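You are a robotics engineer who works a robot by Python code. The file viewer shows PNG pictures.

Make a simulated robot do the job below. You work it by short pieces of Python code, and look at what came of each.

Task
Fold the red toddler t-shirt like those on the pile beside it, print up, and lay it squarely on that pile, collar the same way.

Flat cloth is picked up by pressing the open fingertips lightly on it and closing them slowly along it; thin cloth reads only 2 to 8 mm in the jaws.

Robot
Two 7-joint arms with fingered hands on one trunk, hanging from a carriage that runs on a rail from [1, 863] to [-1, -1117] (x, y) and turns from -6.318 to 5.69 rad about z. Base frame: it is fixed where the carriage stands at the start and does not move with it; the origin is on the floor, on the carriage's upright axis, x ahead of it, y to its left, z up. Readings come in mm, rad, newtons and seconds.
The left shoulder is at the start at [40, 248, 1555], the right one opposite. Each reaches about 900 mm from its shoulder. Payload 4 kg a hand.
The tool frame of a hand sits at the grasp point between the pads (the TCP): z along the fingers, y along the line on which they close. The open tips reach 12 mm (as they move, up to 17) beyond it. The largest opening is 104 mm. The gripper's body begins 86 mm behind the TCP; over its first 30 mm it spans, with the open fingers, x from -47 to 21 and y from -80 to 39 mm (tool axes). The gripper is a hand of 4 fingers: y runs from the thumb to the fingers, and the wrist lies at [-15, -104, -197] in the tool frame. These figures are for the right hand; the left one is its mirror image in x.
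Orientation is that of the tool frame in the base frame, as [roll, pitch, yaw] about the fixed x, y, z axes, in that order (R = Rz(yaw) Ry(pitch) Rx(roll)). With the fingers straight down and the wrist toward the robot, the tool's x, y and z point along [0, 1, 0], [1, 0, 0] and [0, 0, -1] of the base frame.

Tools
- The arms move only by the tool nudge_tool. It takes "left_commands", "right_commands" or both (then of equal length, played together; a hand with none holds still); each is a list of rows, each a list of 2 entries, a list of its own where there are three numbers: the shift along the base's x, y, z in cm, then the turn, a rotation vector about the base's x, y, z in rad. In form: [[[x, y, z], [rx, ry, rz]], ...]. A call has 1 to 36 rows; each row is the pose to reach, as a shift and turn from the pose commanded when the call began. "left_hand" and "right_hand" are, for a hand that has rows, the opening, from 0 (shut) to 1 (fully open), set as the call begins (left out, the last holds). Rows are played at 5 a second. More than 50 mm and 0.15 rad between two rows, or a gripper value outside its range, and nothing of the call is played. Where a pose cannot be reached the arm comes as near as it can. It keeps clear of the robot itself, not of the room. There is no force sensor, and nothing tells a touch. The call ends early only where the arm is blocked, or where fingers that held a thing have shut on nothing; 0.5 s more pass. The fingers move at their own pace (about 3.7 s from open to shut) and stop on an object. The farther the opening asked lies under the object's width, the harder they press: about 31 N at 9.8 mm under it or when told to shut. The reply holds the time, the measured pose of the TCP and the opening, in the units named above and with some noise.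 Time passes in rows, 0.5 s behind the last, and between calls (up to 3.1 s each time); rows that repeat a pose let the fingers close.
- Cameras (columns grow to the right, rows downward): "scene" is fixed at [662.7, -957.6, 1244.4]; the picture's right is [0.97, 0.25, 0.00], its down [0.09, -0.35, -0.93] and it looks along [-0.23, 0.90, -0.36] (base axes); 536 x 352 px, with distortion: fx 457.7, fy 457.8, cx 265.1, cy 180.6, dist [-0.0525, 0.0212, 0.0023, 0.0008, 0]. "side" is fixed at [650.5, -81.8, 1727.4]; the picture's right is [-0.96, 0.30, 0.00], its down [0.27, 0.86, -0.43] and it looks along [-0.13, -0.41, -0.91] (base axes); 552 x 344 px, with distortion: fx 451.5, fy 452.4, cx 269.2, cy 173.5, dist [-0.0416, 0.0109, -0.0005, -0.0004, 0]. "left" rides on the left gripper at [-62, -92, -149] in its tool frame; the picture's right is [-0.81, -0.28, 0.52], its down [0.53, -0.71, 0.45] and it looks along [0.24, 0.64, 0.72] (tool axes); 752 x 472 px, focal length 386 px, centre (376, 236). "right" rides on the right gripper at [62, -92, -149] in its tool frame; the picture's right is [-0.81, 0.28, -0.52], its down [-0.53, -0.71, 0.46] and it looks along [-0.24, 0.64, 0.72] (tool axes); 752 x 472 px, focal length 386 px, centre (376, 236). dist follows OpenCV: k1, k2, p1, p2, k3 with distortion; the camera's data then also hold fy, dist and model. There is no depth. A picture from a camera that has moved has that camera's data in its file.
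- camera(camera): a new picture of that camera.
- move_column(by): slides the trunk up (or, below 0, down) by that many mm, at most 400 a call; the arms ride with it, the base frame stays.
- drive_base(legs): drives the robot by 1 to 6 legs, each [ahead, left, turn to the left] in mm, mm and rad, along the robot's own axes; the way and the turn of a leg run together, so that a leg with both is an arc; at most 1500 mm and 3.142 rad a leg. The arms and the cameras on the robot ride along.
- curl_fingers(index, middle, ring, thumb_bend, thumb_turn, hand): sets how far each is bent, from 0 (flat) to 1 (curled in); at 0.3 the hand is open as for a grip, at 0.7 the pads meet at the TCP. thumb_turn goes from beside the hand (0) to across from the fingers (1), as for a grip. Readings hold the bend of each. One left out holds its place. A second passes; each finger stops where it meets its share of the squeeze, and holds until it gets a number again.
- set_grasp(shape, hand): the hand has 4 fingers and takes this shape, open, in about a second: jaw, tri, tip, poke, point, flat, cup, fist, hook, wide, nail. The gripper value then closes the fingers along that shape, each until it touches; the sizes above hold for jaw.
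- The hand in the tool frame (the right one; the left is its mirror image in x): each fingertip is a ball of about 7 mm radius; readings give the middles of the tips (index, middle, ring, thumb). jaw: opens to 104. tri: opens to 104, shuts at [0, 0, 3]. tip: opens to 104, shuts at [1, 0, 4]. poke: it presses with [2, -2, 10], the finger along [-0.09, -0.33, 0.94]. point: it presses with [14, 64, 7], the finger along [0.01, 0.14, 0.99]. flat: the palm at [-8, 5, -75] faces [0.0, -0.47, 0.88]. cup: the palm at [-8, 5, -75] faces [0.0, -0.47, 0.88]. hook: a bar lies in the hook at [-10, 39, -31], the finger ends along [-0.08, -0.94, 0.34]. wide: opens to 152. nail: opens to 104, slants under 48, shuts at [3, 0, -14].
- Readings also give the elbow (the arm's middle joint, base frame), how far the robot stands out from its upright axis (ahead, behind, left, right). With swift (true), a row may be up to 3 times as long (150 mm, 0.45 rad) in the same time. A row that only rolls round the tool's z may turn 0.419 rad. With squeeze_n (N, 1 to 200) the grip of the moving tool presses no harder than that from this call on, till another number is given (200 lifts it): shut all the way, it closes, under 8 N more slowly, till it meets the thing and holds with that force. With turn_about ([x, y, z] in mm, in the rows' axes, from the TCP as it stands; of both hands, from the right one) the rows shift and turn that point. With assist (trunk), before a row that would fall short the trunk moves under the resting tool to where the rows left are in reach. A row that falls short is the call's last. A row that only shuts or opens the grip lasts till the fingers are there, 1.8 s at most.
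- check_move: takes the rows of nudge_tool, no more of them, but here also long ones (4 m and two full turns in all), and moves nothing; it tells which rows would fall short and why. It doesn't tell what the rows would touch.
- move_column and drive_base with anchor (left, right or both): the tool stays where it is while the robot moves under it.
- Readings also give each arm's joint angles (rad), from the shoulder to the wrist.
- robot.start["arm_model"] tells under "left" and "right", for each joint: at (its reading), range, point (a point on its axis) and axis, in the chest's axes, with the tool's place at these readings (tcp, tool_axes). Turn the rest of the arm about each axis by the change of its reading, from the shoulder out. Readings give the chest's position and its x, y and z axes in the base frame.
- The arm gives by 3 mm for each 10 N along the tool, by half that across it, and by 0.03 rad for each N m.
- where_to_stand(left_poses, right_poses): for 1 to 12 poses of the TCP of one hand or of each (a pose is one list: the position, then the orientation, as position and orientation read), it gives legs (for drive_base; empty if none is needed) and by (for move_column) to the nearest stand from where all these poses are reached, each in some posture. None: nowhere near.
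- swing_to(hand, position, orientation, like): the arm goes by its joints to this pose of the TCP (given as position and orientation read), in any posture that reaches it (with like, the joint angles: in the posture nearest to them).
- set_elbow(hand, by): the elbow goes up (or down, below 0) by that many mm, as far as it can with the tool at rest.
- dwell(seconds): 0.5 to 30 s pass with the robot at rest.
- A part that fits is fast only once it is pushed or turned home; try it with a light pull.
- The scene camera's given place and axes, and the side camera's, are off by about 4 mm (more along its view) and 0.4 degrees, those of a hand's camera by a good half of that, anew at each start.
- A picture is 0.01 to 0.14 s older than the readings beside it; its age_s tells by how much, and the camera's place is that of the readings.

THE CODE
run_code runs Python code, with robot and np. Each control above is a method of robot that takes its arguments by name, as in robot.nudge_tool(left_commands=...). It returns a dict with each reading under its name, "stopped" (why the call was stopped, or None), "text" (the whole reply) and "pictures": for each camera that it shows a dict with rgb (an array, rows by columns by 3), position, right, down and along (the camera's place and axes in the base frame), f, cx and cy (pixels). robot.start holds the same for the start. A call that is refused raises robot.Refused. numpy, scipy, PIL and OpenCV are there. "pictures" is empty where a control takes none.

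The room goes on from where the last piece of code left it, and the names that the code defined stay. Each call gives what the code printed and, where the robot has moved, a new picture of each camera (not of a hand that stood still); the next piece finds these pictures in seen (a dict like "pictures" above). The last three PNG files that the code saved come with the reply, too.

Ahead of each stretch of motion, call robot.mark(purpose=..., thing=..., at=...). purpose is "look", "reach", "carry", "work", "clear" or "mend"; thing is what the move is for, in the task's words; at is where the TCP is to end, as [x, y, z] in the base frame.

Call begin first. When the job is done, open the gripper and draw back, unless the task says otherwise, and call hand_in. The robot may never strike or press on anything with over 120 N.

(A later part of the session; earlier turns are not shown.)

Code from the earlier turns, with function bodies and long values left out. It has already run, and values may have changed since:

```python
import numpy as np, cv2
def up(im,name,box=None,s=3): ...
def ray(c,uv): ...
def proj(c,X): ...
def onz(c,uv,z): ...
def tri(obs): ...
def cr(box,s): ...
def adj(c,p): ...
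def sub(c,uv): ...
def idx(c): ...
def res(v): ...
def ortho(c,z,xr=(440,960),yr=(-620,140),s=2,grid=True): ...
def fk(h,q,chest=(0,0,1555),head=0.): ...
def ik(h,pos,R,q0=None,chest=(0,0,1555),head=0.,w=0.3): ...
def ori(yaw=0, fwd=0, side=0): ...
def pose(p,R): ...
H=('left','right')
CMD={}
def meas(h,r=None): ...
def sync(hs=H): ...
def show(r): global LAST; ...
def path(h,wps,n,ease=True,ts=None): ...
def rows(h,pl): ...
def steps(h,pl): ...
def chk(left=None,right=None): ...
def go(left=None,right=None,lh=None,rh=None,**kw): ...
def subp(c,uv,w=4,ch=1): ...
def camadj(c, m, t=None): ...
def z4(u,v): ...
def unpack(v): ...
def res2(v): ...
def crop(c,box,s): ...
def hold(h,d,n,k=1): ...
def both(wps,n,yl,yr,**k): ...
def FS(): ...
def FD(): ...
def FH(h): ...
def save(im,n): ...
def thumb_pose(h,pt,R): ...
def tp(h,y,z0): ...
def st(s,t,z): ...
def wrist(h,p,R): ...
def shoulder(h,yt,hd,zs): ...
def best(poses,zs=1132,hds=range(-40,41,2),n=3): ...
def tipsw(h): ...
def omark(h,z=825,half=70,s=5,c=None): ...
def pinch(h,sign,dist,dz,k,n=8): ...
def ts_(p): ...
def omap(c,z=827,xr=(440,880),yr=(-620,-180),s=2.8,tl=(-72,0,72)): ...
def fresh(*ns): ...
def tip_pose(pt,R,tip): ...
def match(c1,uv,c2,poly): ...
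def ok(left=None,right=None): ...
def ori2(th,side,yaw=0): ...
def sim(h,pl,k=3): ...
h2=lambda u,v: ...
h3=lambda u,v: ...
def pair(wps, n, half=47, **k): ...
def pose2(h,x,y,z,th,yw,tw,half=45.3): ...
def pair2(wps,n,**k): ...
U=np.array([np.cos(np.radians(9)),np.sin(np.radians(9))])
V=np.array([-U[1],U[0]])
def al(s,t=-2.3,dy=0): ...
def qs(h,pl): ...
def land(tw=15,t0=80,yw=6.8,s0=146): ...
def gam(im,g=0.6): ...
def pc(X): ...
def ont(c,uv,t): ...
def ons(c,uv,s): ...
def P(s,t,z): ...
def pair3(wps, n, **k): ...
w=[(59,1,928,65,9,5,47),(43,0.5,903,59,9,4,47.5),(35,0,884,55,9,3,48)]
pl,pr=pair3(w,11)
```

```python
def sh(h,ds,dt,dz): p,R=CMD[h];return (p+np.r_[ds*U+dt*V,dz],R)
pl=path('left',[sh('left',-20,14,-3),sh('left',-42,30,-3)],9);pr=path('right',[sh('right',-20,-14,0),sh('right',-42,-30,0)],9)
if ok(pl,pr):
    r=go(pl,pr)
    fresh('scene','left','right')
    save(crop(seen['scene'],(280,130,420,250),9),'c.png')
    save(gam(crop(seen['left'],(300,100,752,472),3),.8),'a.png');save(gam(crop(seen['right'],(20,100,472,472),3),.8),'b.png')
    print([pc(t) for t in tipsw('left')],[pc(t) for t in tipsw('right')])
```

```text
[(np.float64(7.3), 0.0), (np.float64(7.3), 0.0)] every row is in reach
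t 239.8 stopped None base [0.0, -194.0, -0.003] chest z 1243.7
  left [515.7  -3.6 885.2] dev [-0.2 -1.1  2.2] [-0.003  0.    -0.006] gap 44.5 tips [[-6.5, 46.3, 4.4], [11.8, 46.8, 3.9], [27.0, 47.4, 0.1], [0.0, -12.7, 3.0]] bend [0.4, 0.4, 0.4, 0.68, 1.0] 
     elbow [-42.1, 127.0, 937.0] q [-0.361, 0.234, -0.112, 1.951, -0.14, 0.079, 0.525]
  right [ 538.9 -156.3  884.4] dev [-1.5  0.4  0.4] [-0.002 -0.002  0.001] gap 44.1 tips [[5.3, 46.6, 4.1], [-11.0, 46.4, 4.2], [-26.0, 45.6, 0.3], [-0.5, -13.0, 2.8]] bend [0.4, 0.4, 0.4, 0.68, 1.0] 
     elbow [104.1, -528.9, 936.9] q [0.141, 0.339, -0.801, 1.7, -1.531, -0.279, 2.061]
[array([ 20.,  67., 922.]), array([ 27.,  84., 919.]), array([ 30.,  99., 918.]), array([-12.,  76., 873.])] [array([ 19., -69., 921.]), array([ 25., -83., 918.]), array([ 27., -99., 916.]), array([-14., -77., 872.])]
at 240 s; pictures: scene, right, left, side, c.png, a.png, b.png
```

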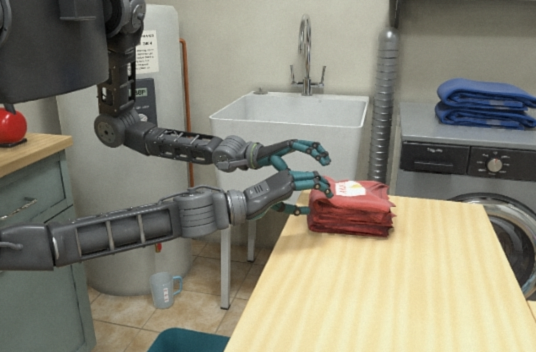

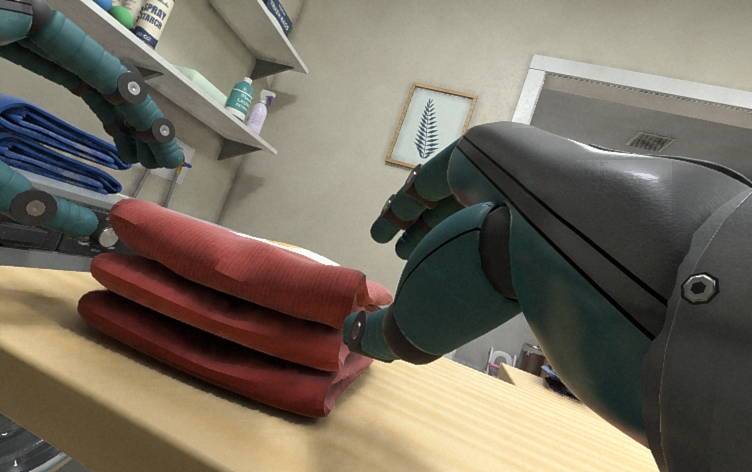

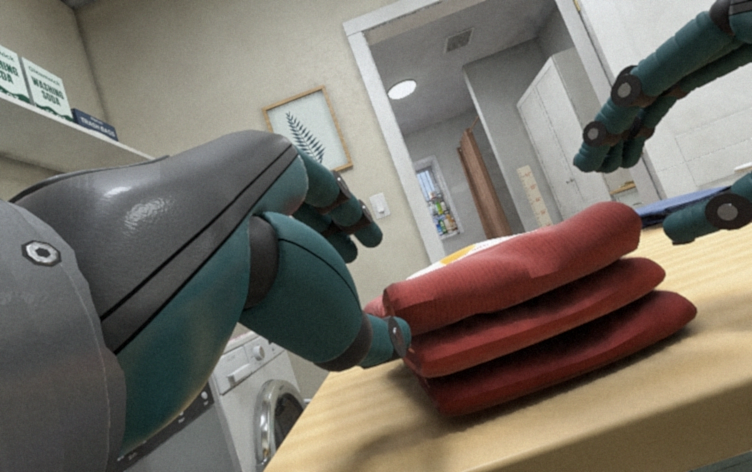

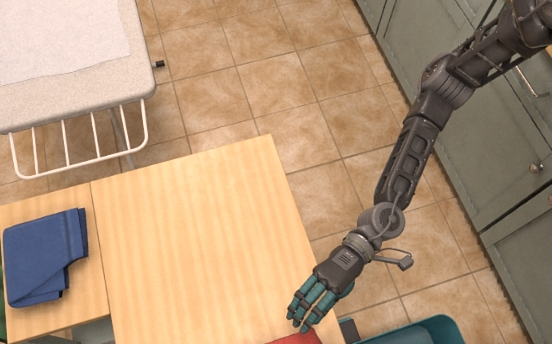

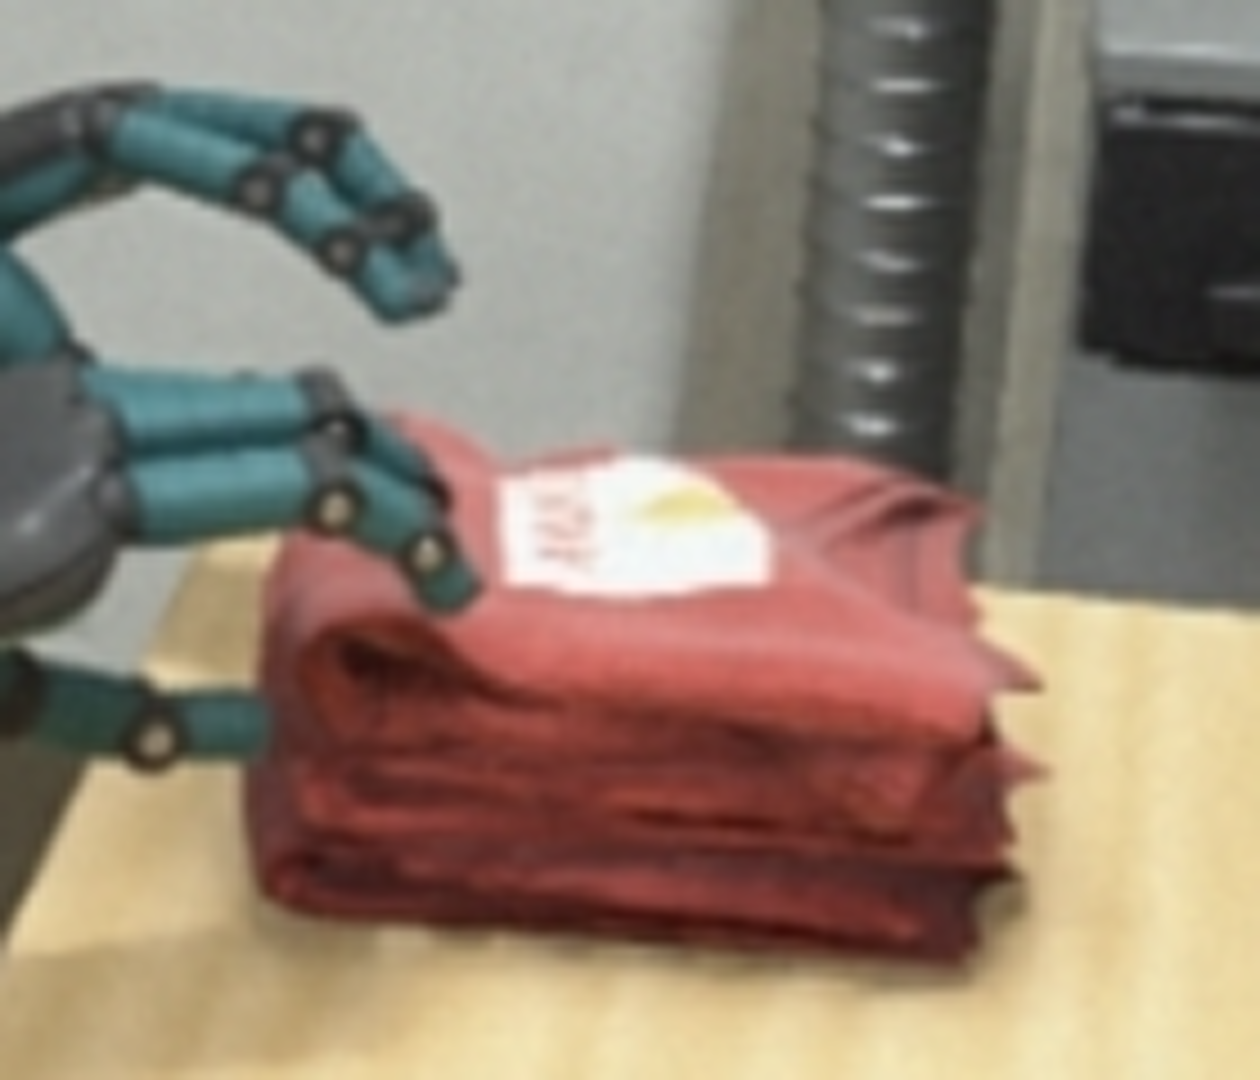

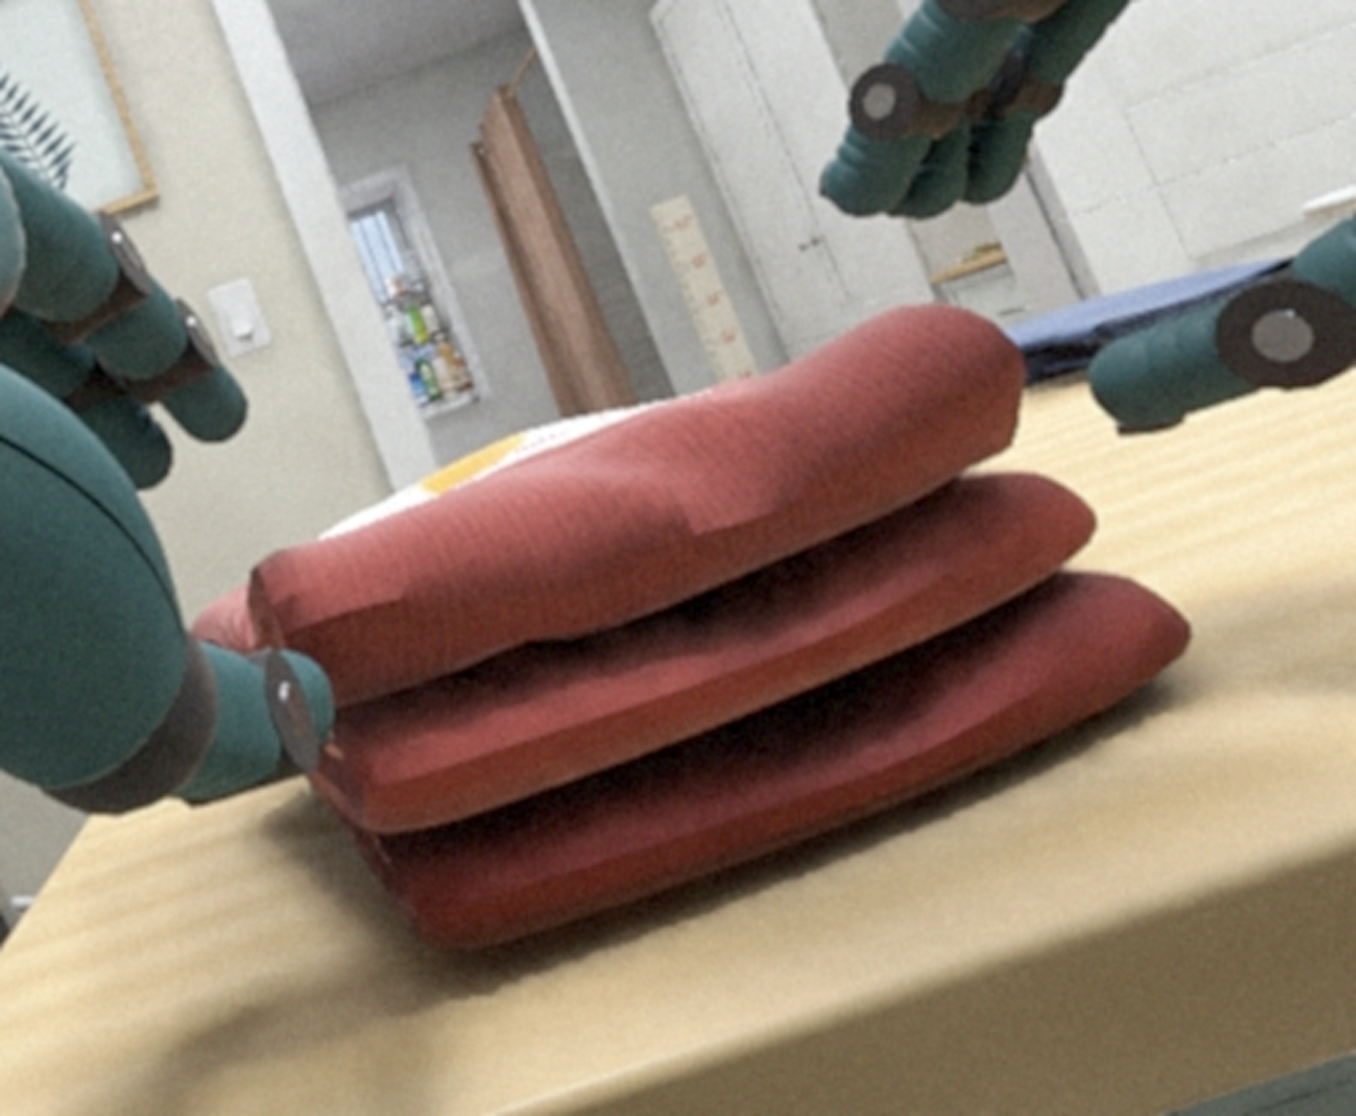

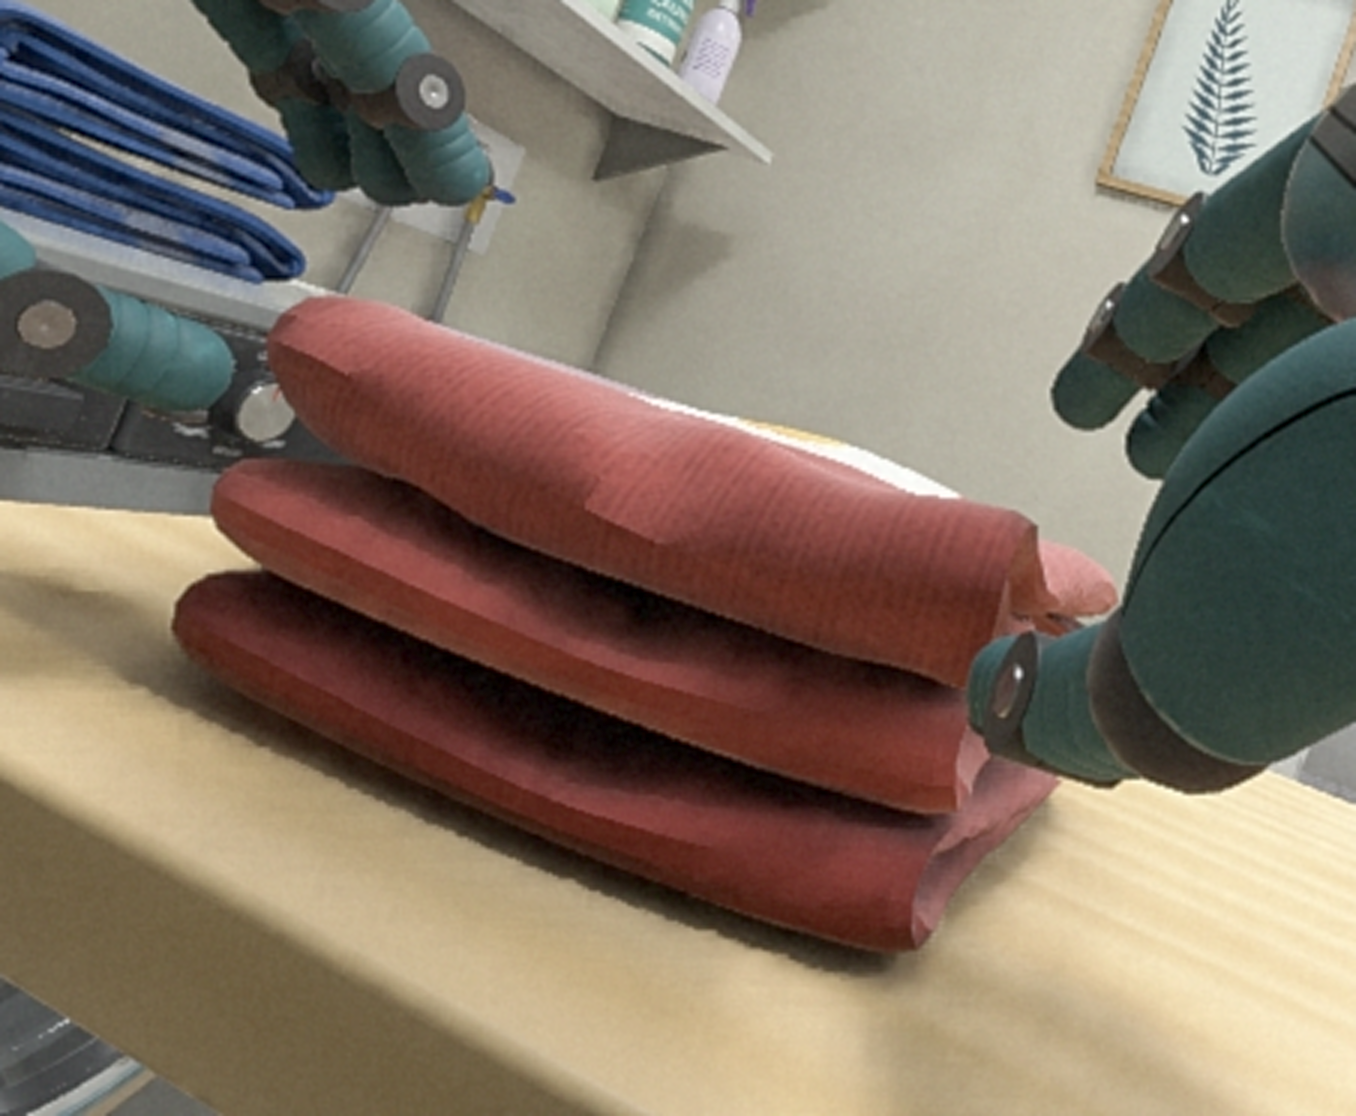

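```python
robot.mark(purpose='clear',thing='the pile with the folded red t-shirt',at=[490,-86,1010])
def hp(h,s,t,z,th,sp): sg=1 if h=='left' else -1;return (P(s,sg*t,z),ori2(th,-sg*sp,9))
pl,pr=[path(h,[hp(h,-32,92,912,50,23),hp(h,-45,108,965,32,19),hp(h,-42,118,1010,12,15)],14) for h in H]
if ok(pl,pr):
    r=go(pl,pr,0.8,0.8)
    fresh('scene','left','right','side')
    save(crop(seen['scene'],(290,160,420,250),10),'c.png')
    save(np.hstack([ortho(FH(h),880,(490,750),(-190,60),3) for h in H]),'a.png')
```

```text
[(np.float64(14.4), 0.074), (np.float64(14.4), 0.074)] every row is in reach
t 243.3 stopped None base [0.0, -194.0, -0.003] chest z 1243.6
  left [ 474.6   30.6 1012.3] dev [-0.5 -0.9  2.3] [ 0.005 -0.002 -0.002] gap 85.5 tips [[-6.7, 47.6, 3.7], [11.6, 48.3, 3.6], [27.0, 49.2, 1.0], [-0.5, -50.6, 2.0]] bend [0.38, 0.38, 0.38, 0.37, 0.99] 
     elbow [78.1, 201.9, 954.9] q [0.021, 0.476, -0.065, 2.435, 0.326, -1.468, 0.649]
  right [ 510.9 -200.6 1010.9] dev [-1.1  1.   0.9] [ 0.003 -0.001  0.005] gap 84.0 tips [[5.8, 48.9, 4.0], [-10.6, 48.3, 4.1], [-27.2, 48.7, 0.6], [0.0, -50.3, 2.8]] bend [0.38, 0.38, 0.38, 0.38, 0.98] 
     elbow [245.0, -584.1, 1033.9] q [0.714, 0.522, -0.913, 2.128, 0.382, -1.342, 1.047]
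at 243 s; pictures: scene, right, left, side, c.png, a.png
```

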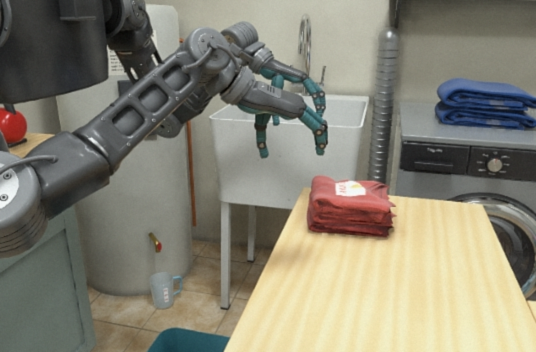

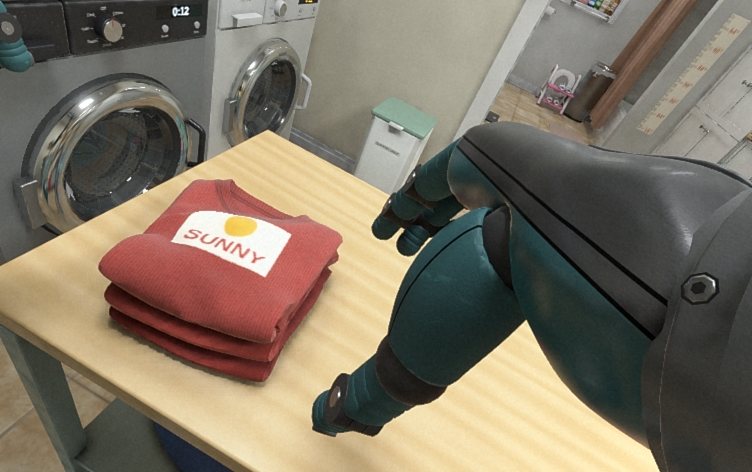

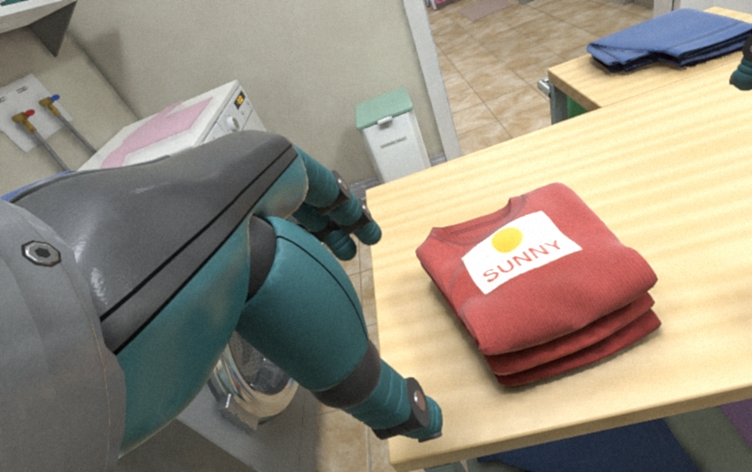

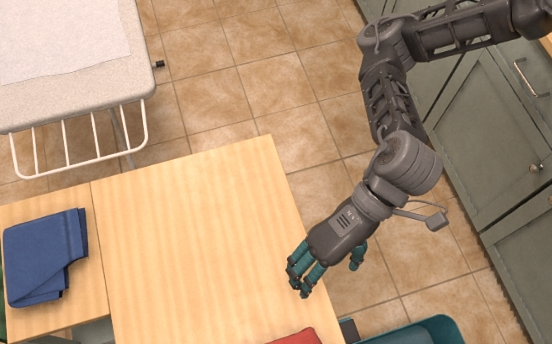

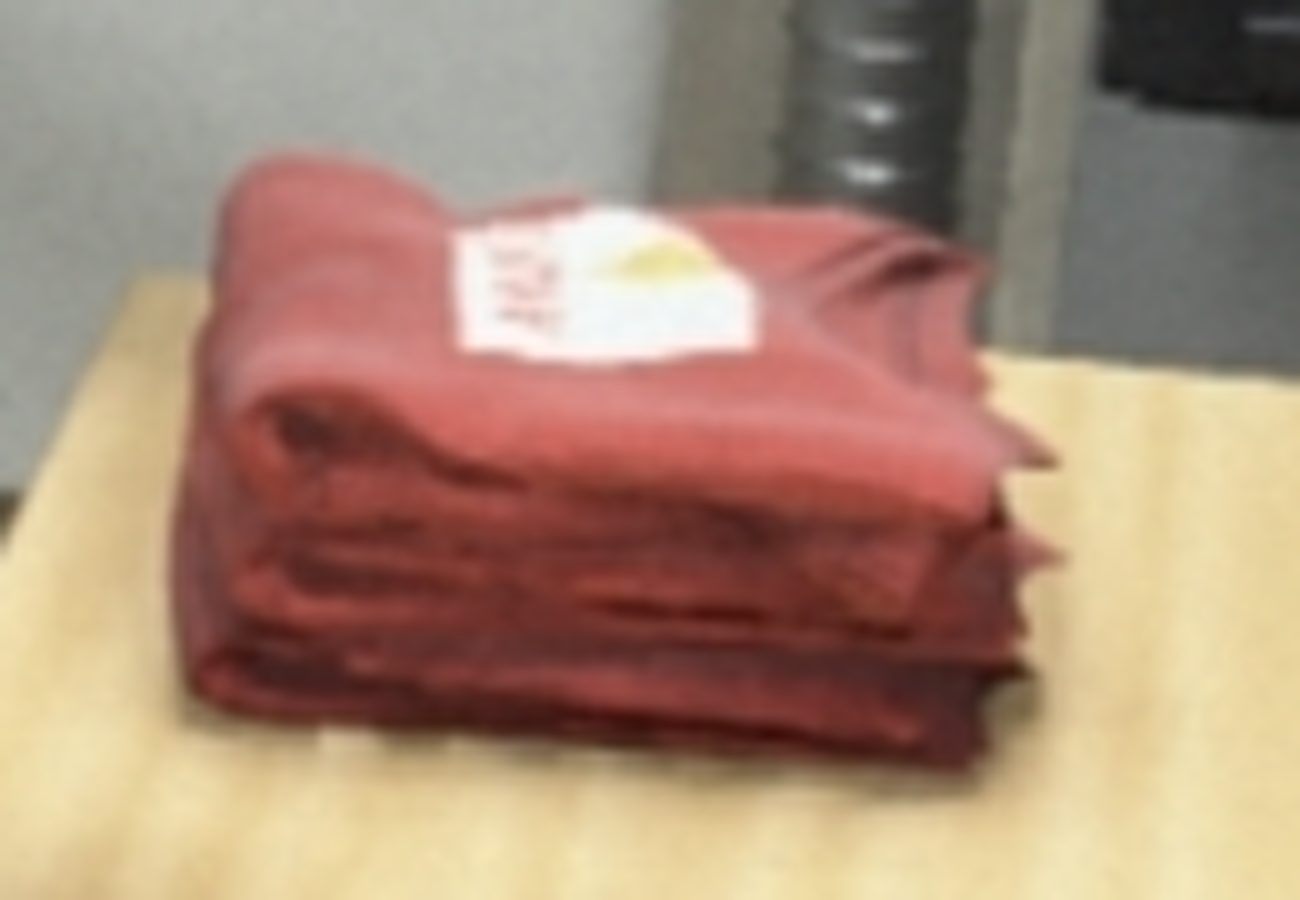

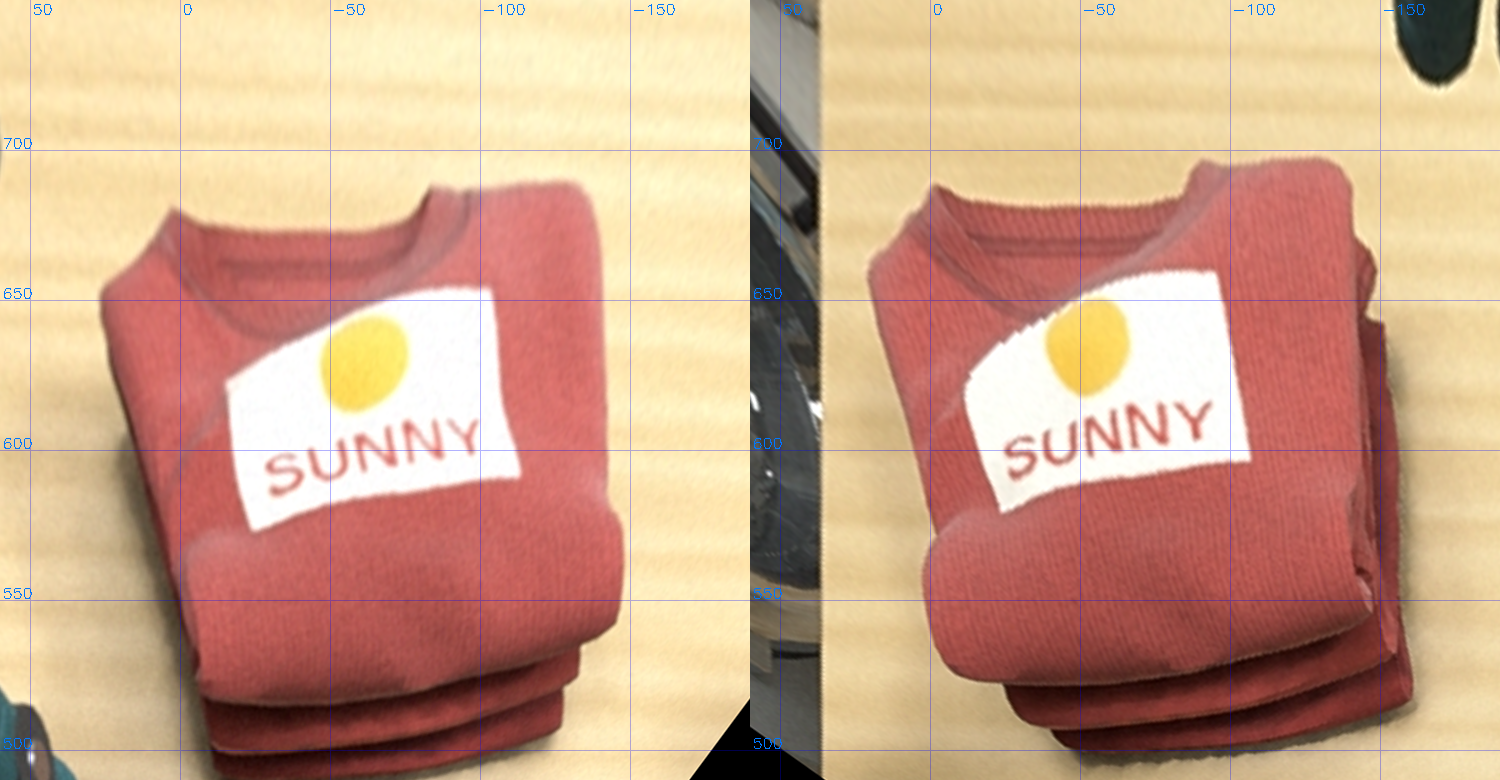

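```python
cl,crr,cs=FH('left'),FH('right'),FS()
save(crop(seen['left'],(400,165,680,400),5),'a.png');save(crop(seen['right'],(85,165,365,400),5),'b.png')
```

```text
at 243 s; pictures: a.png, b.png
```

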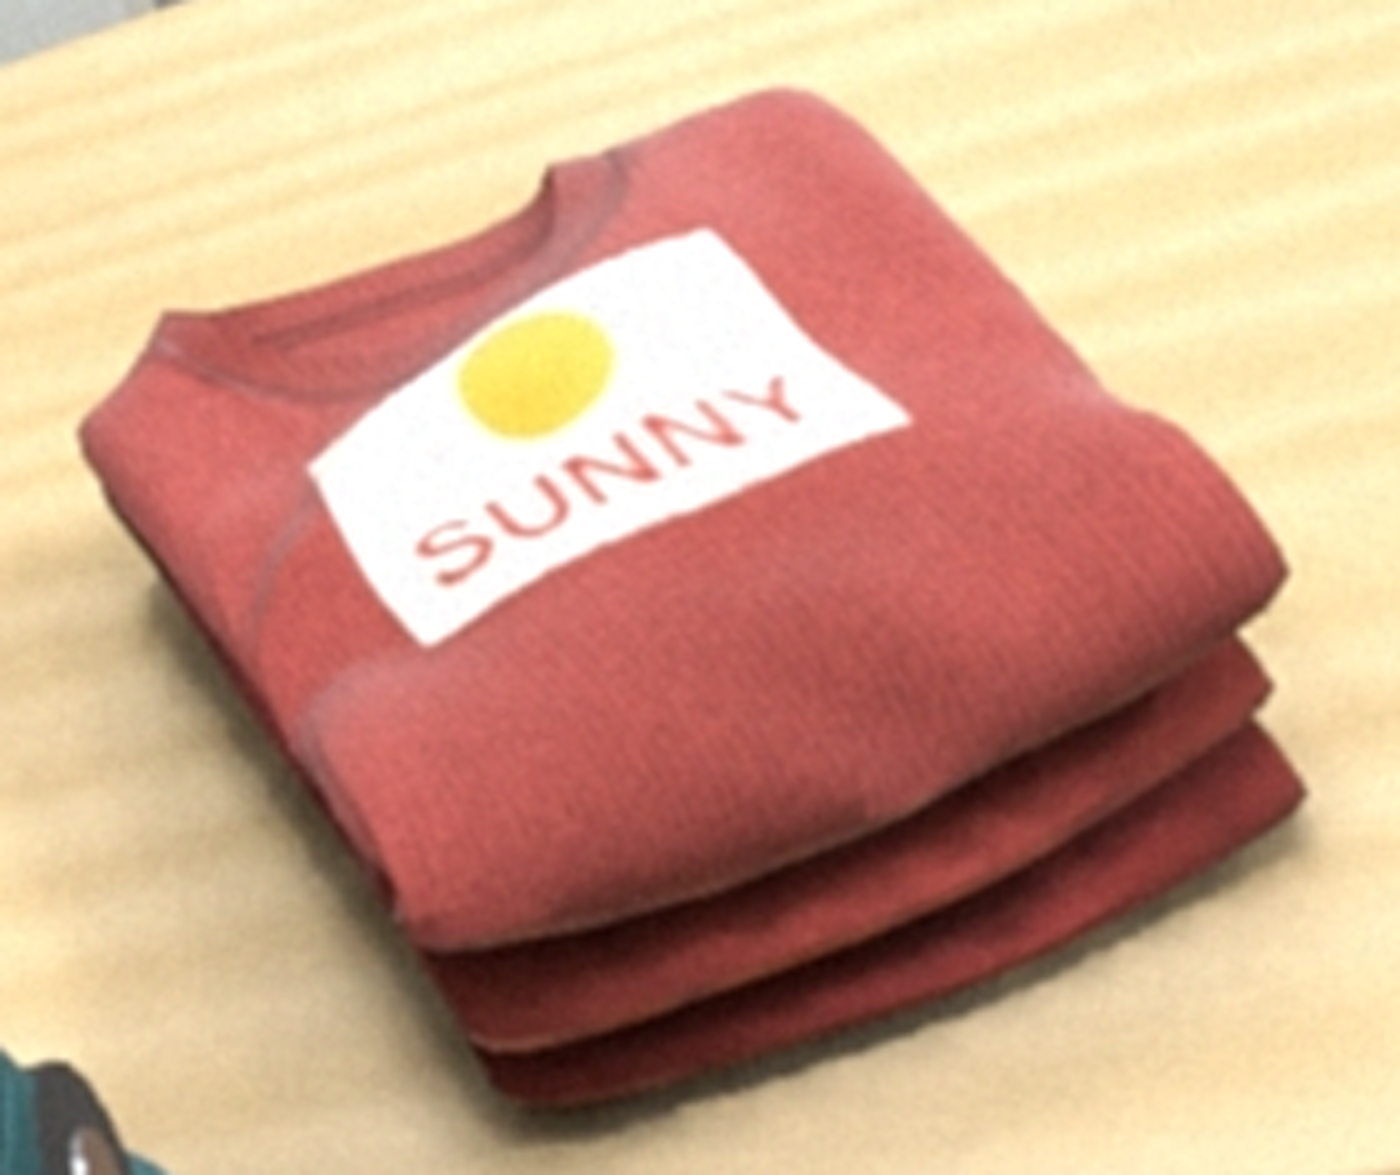

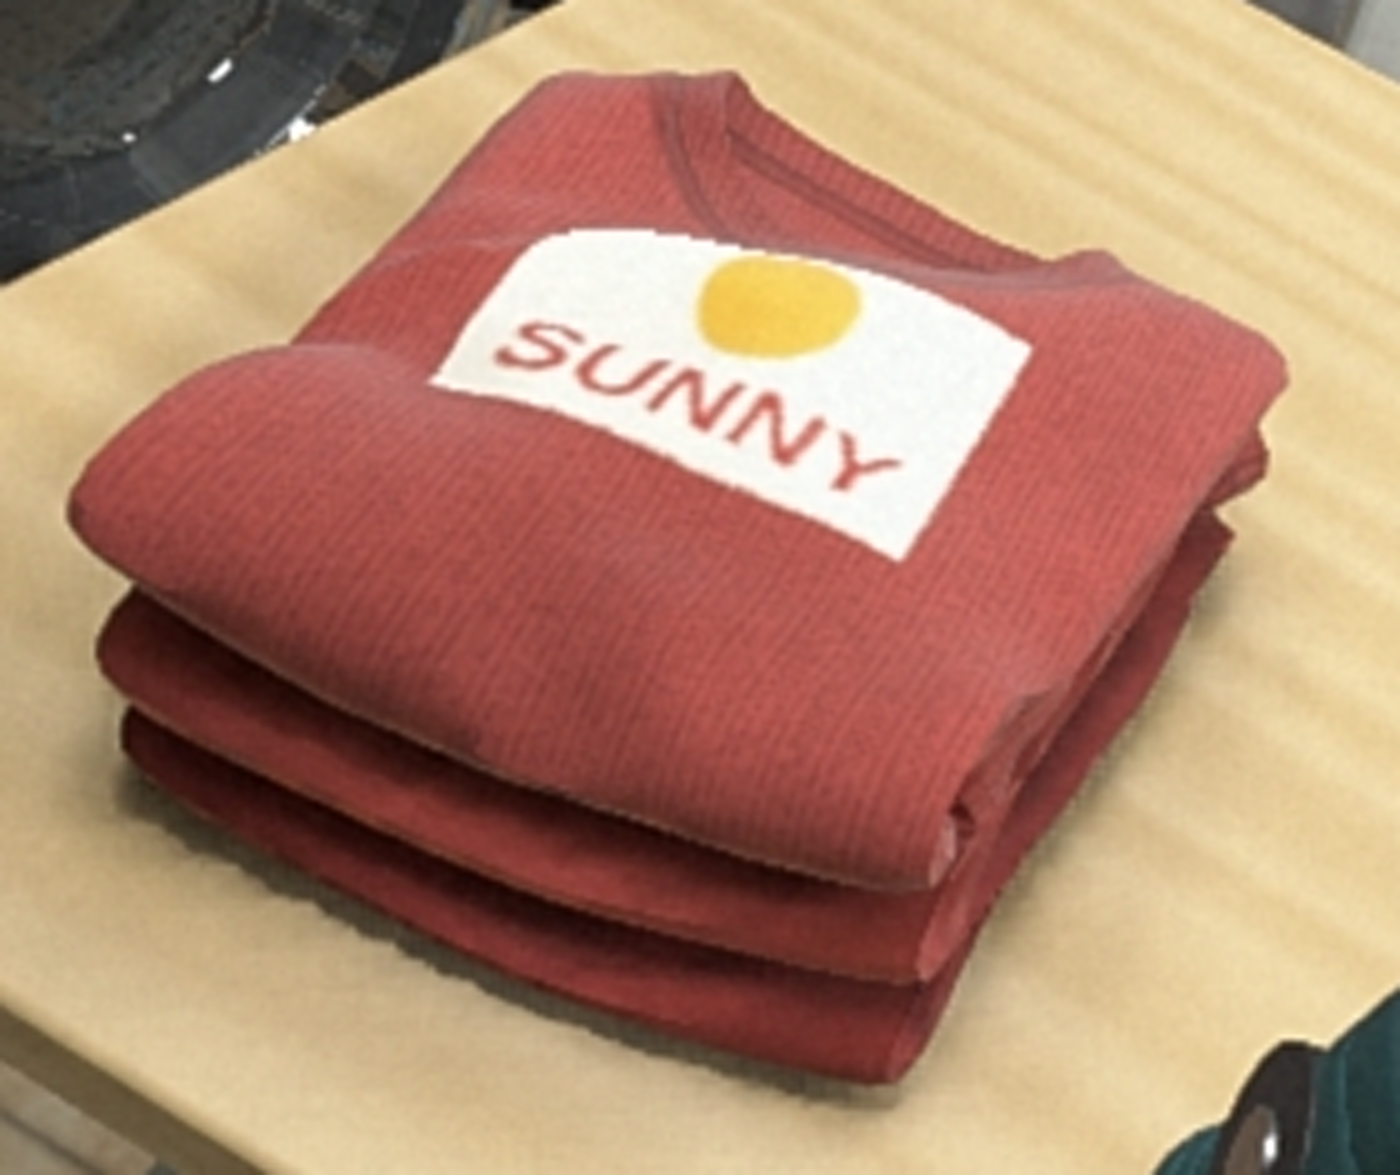

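```python
a=cr((400,165,680,400),5);b=cr((85,165,365,400),5);c10=cr((290,160,420,250),10)
R_={}
for n,u,v,w in [('collar L',(165,312),(735,72),(990,265)),('collar R',(552,168),(1100,250),(1058,462)),('print BL',(428,648),(430,383),(455,232)),('print BR',(911,420),(902,562),(465,347)),('print TR',(712,230),(1032,347),(757,348)),('sun',(535,375),(778,305),None),('fold L',(402,918),(70,505),None),('fold R',(1287,570),(940,870),None),('sh L',(80,430),(555,73),None),('sh R',(800,92),(1285,365),None),('pile fold L',(472,1035),(97,655),None),('pile fold R',(1273,688),(925,970),None),('low fold L',(505,1090),(122,740),None),('low fold R',(1306,797),(900,1070),None)]:
    obs=[(cl,a(*u)),(crr,b(*v))]+([(cs,c10(*w))] if w else [])
    X,e=tri(obs);R_[n]=X;print(n,pc(X),e)
print('flap',pc(tri([(crr,b(1265,470)),(cs,c10(895,612))])[0]))
ang_=lambda l,r:np.degrees(np.arctan2(-(R_[l]-R_[r])[0],(R_[l]-R_[r])[1])).round(1)
print('yaw fold',ang_('fold L','fold R'),'collar',ang_('collar L','collar R'),'print',ang_('print BL','print BR'),'pile',ang_('pile fold L','pile fold R'))
print('top of fold loop',[ont(cs,c10(300,152),t) for t in (45,55,65)])
s0=robot.start['pictures']['scene']['rgb'];save(np.vstack([cv2.resize(s0,None,fx=2,fy=2),cv2.resize(seen['scene']['rgb'],None,fx=2,fy=2)]),'c.png')
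s0=robot.start['pictures']['side']['rgb'];save(np.vstack([cv2.resize(s0,None,fx=2,fy=2),cv2.resize(seen['side']['rgb'],None,fx=2,fy=2)]),'b.png')
```

```text
collar L [164.  55. 877.] [3.2, 3.1, 1.2]
collar R [164. -34. 871.] [3.0, 2.7, 0.4]
print BL [ 47.  47. 883.] [3.3, 2.8, 1.5]
print BR [ 44. -39. 892.] [3.1, 2.3, 1.6]
print TR [102. -38. 894.] [3.2, 2.5, 1.1]
sun [ 89.   5. 890.] [2.6, 2.6]
fold L [  3.  73. 878.] [1.5, 1.5]
fold R [  2. -69. 878.] [2.6, 2.6]
sh L [148.  84. 870.] [2.7, 2.7]
sh R [147. -83. 876.] [2.3, 2.3]
pile fold L [ -1.  69. 848.] [2.2, 2.2]
pile fold R [  3. -71. 846.] [3.1, 3.1]
low fold L [ -1.  66. 827.] [2.0, 2.0]
low fold R [ -3. -74. 824.] [3.8, 3.8]
flap [127. -89. 865.]
yaw fold 8.3 collar 9.0 print 7.2 pile 10.8
top of fold loop [array([ 13.,  45., 903.]), array([ 13.,  55., 899.]), array([ 13.,  65., 896.])]
at 243 s; pictures: c.png, b.png
```

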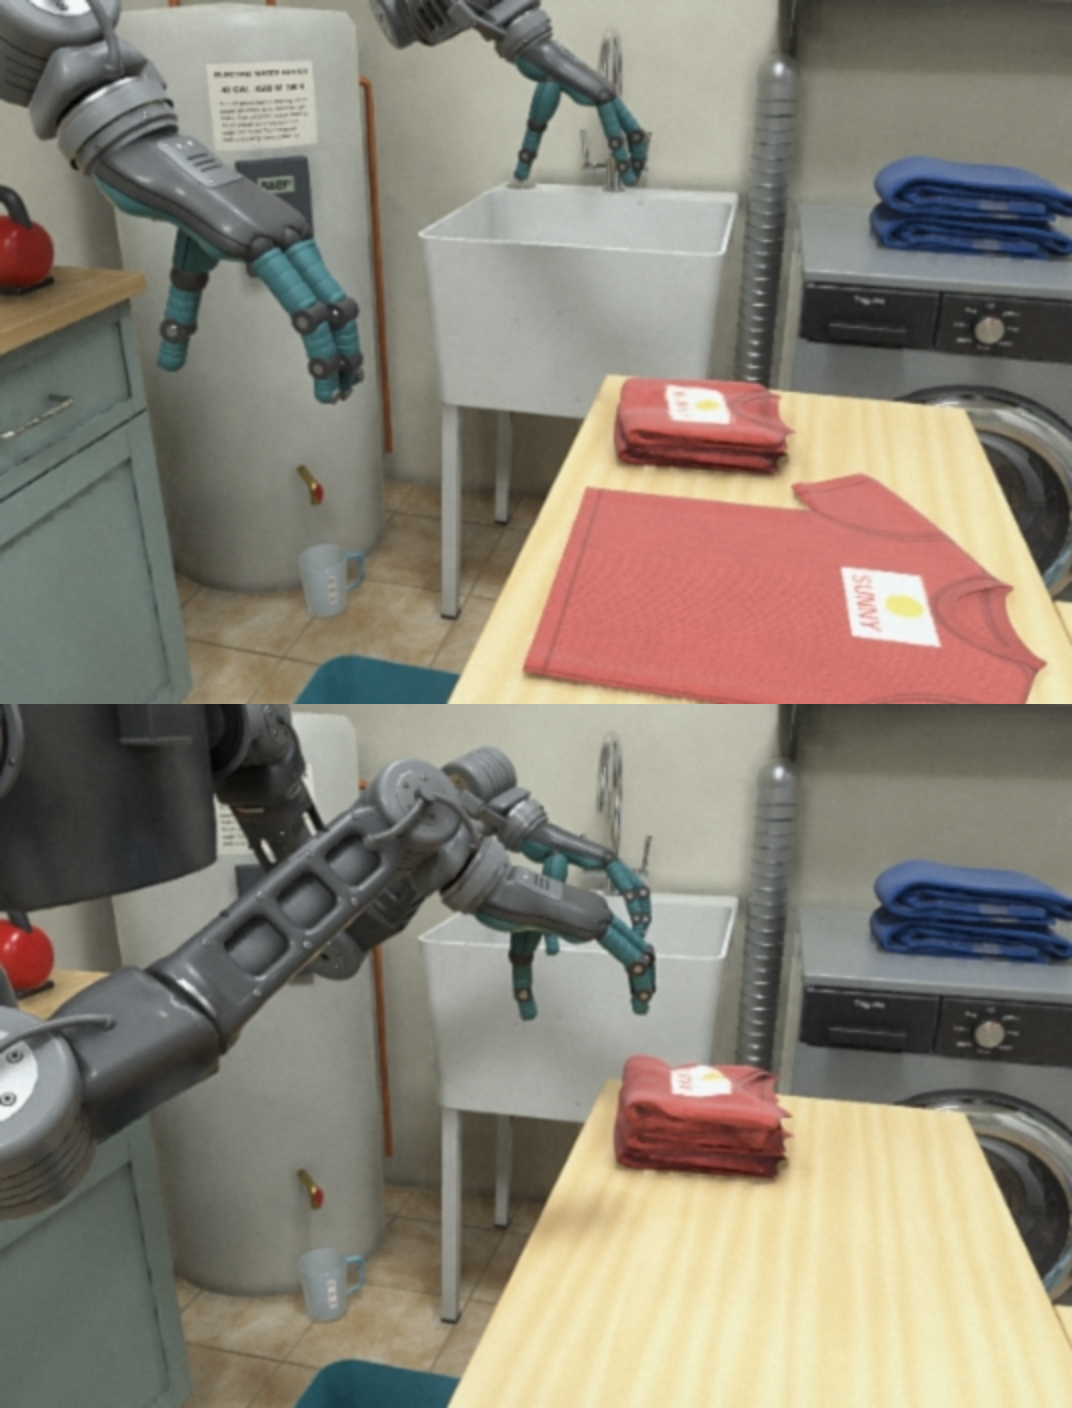

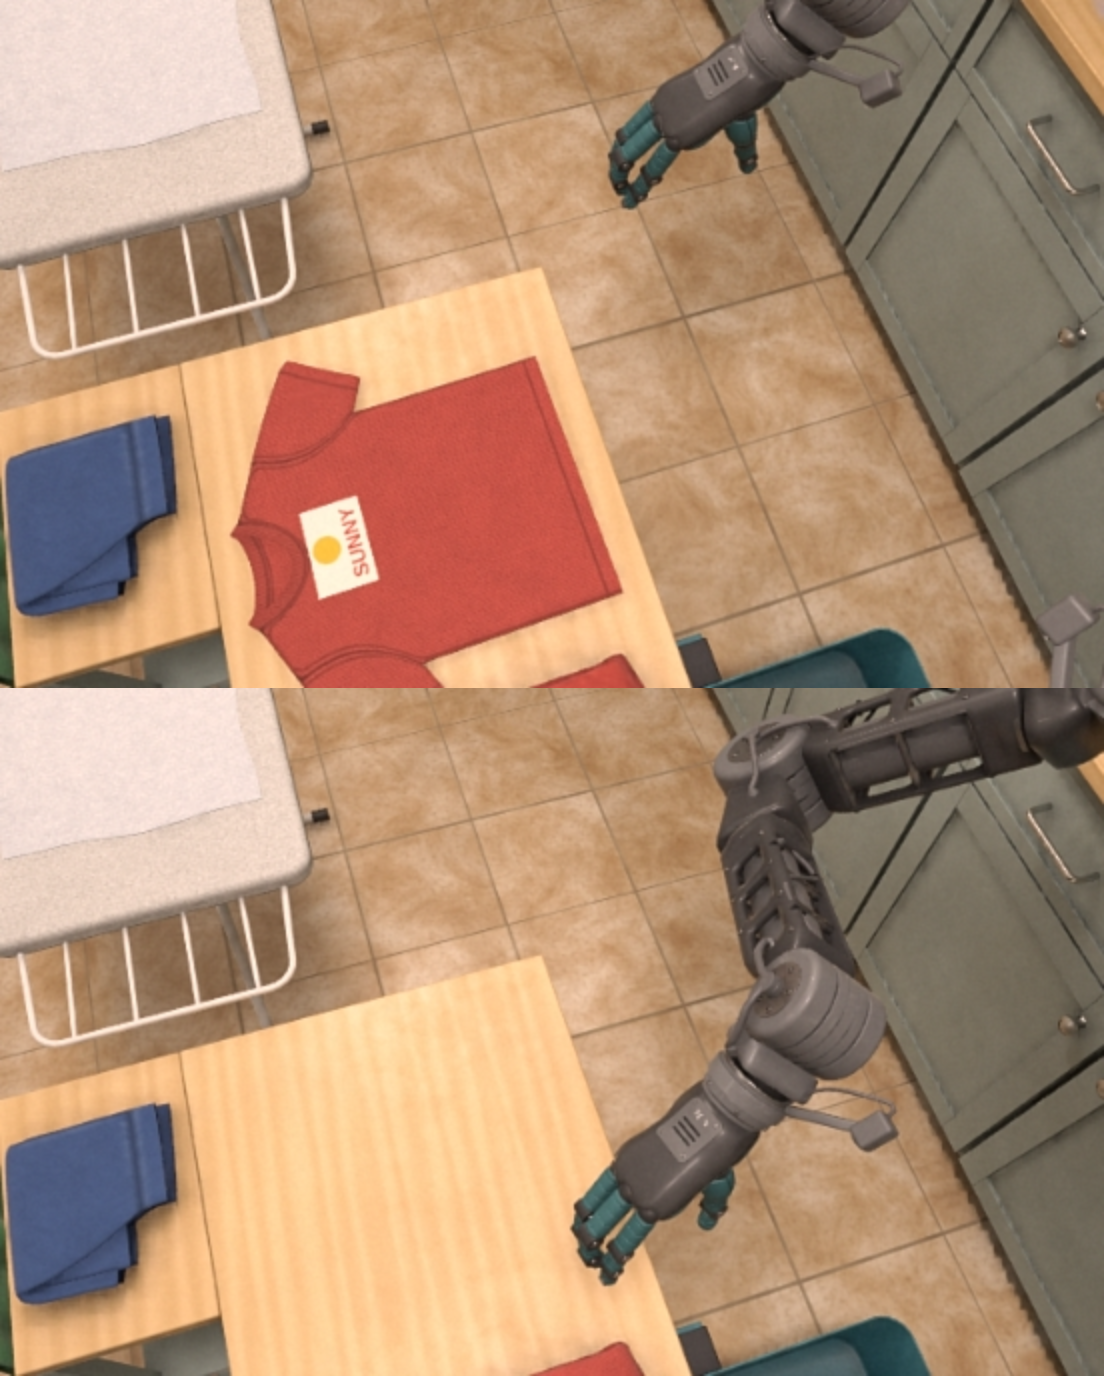

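Request:
hand_in()

```text
Handed in.
```

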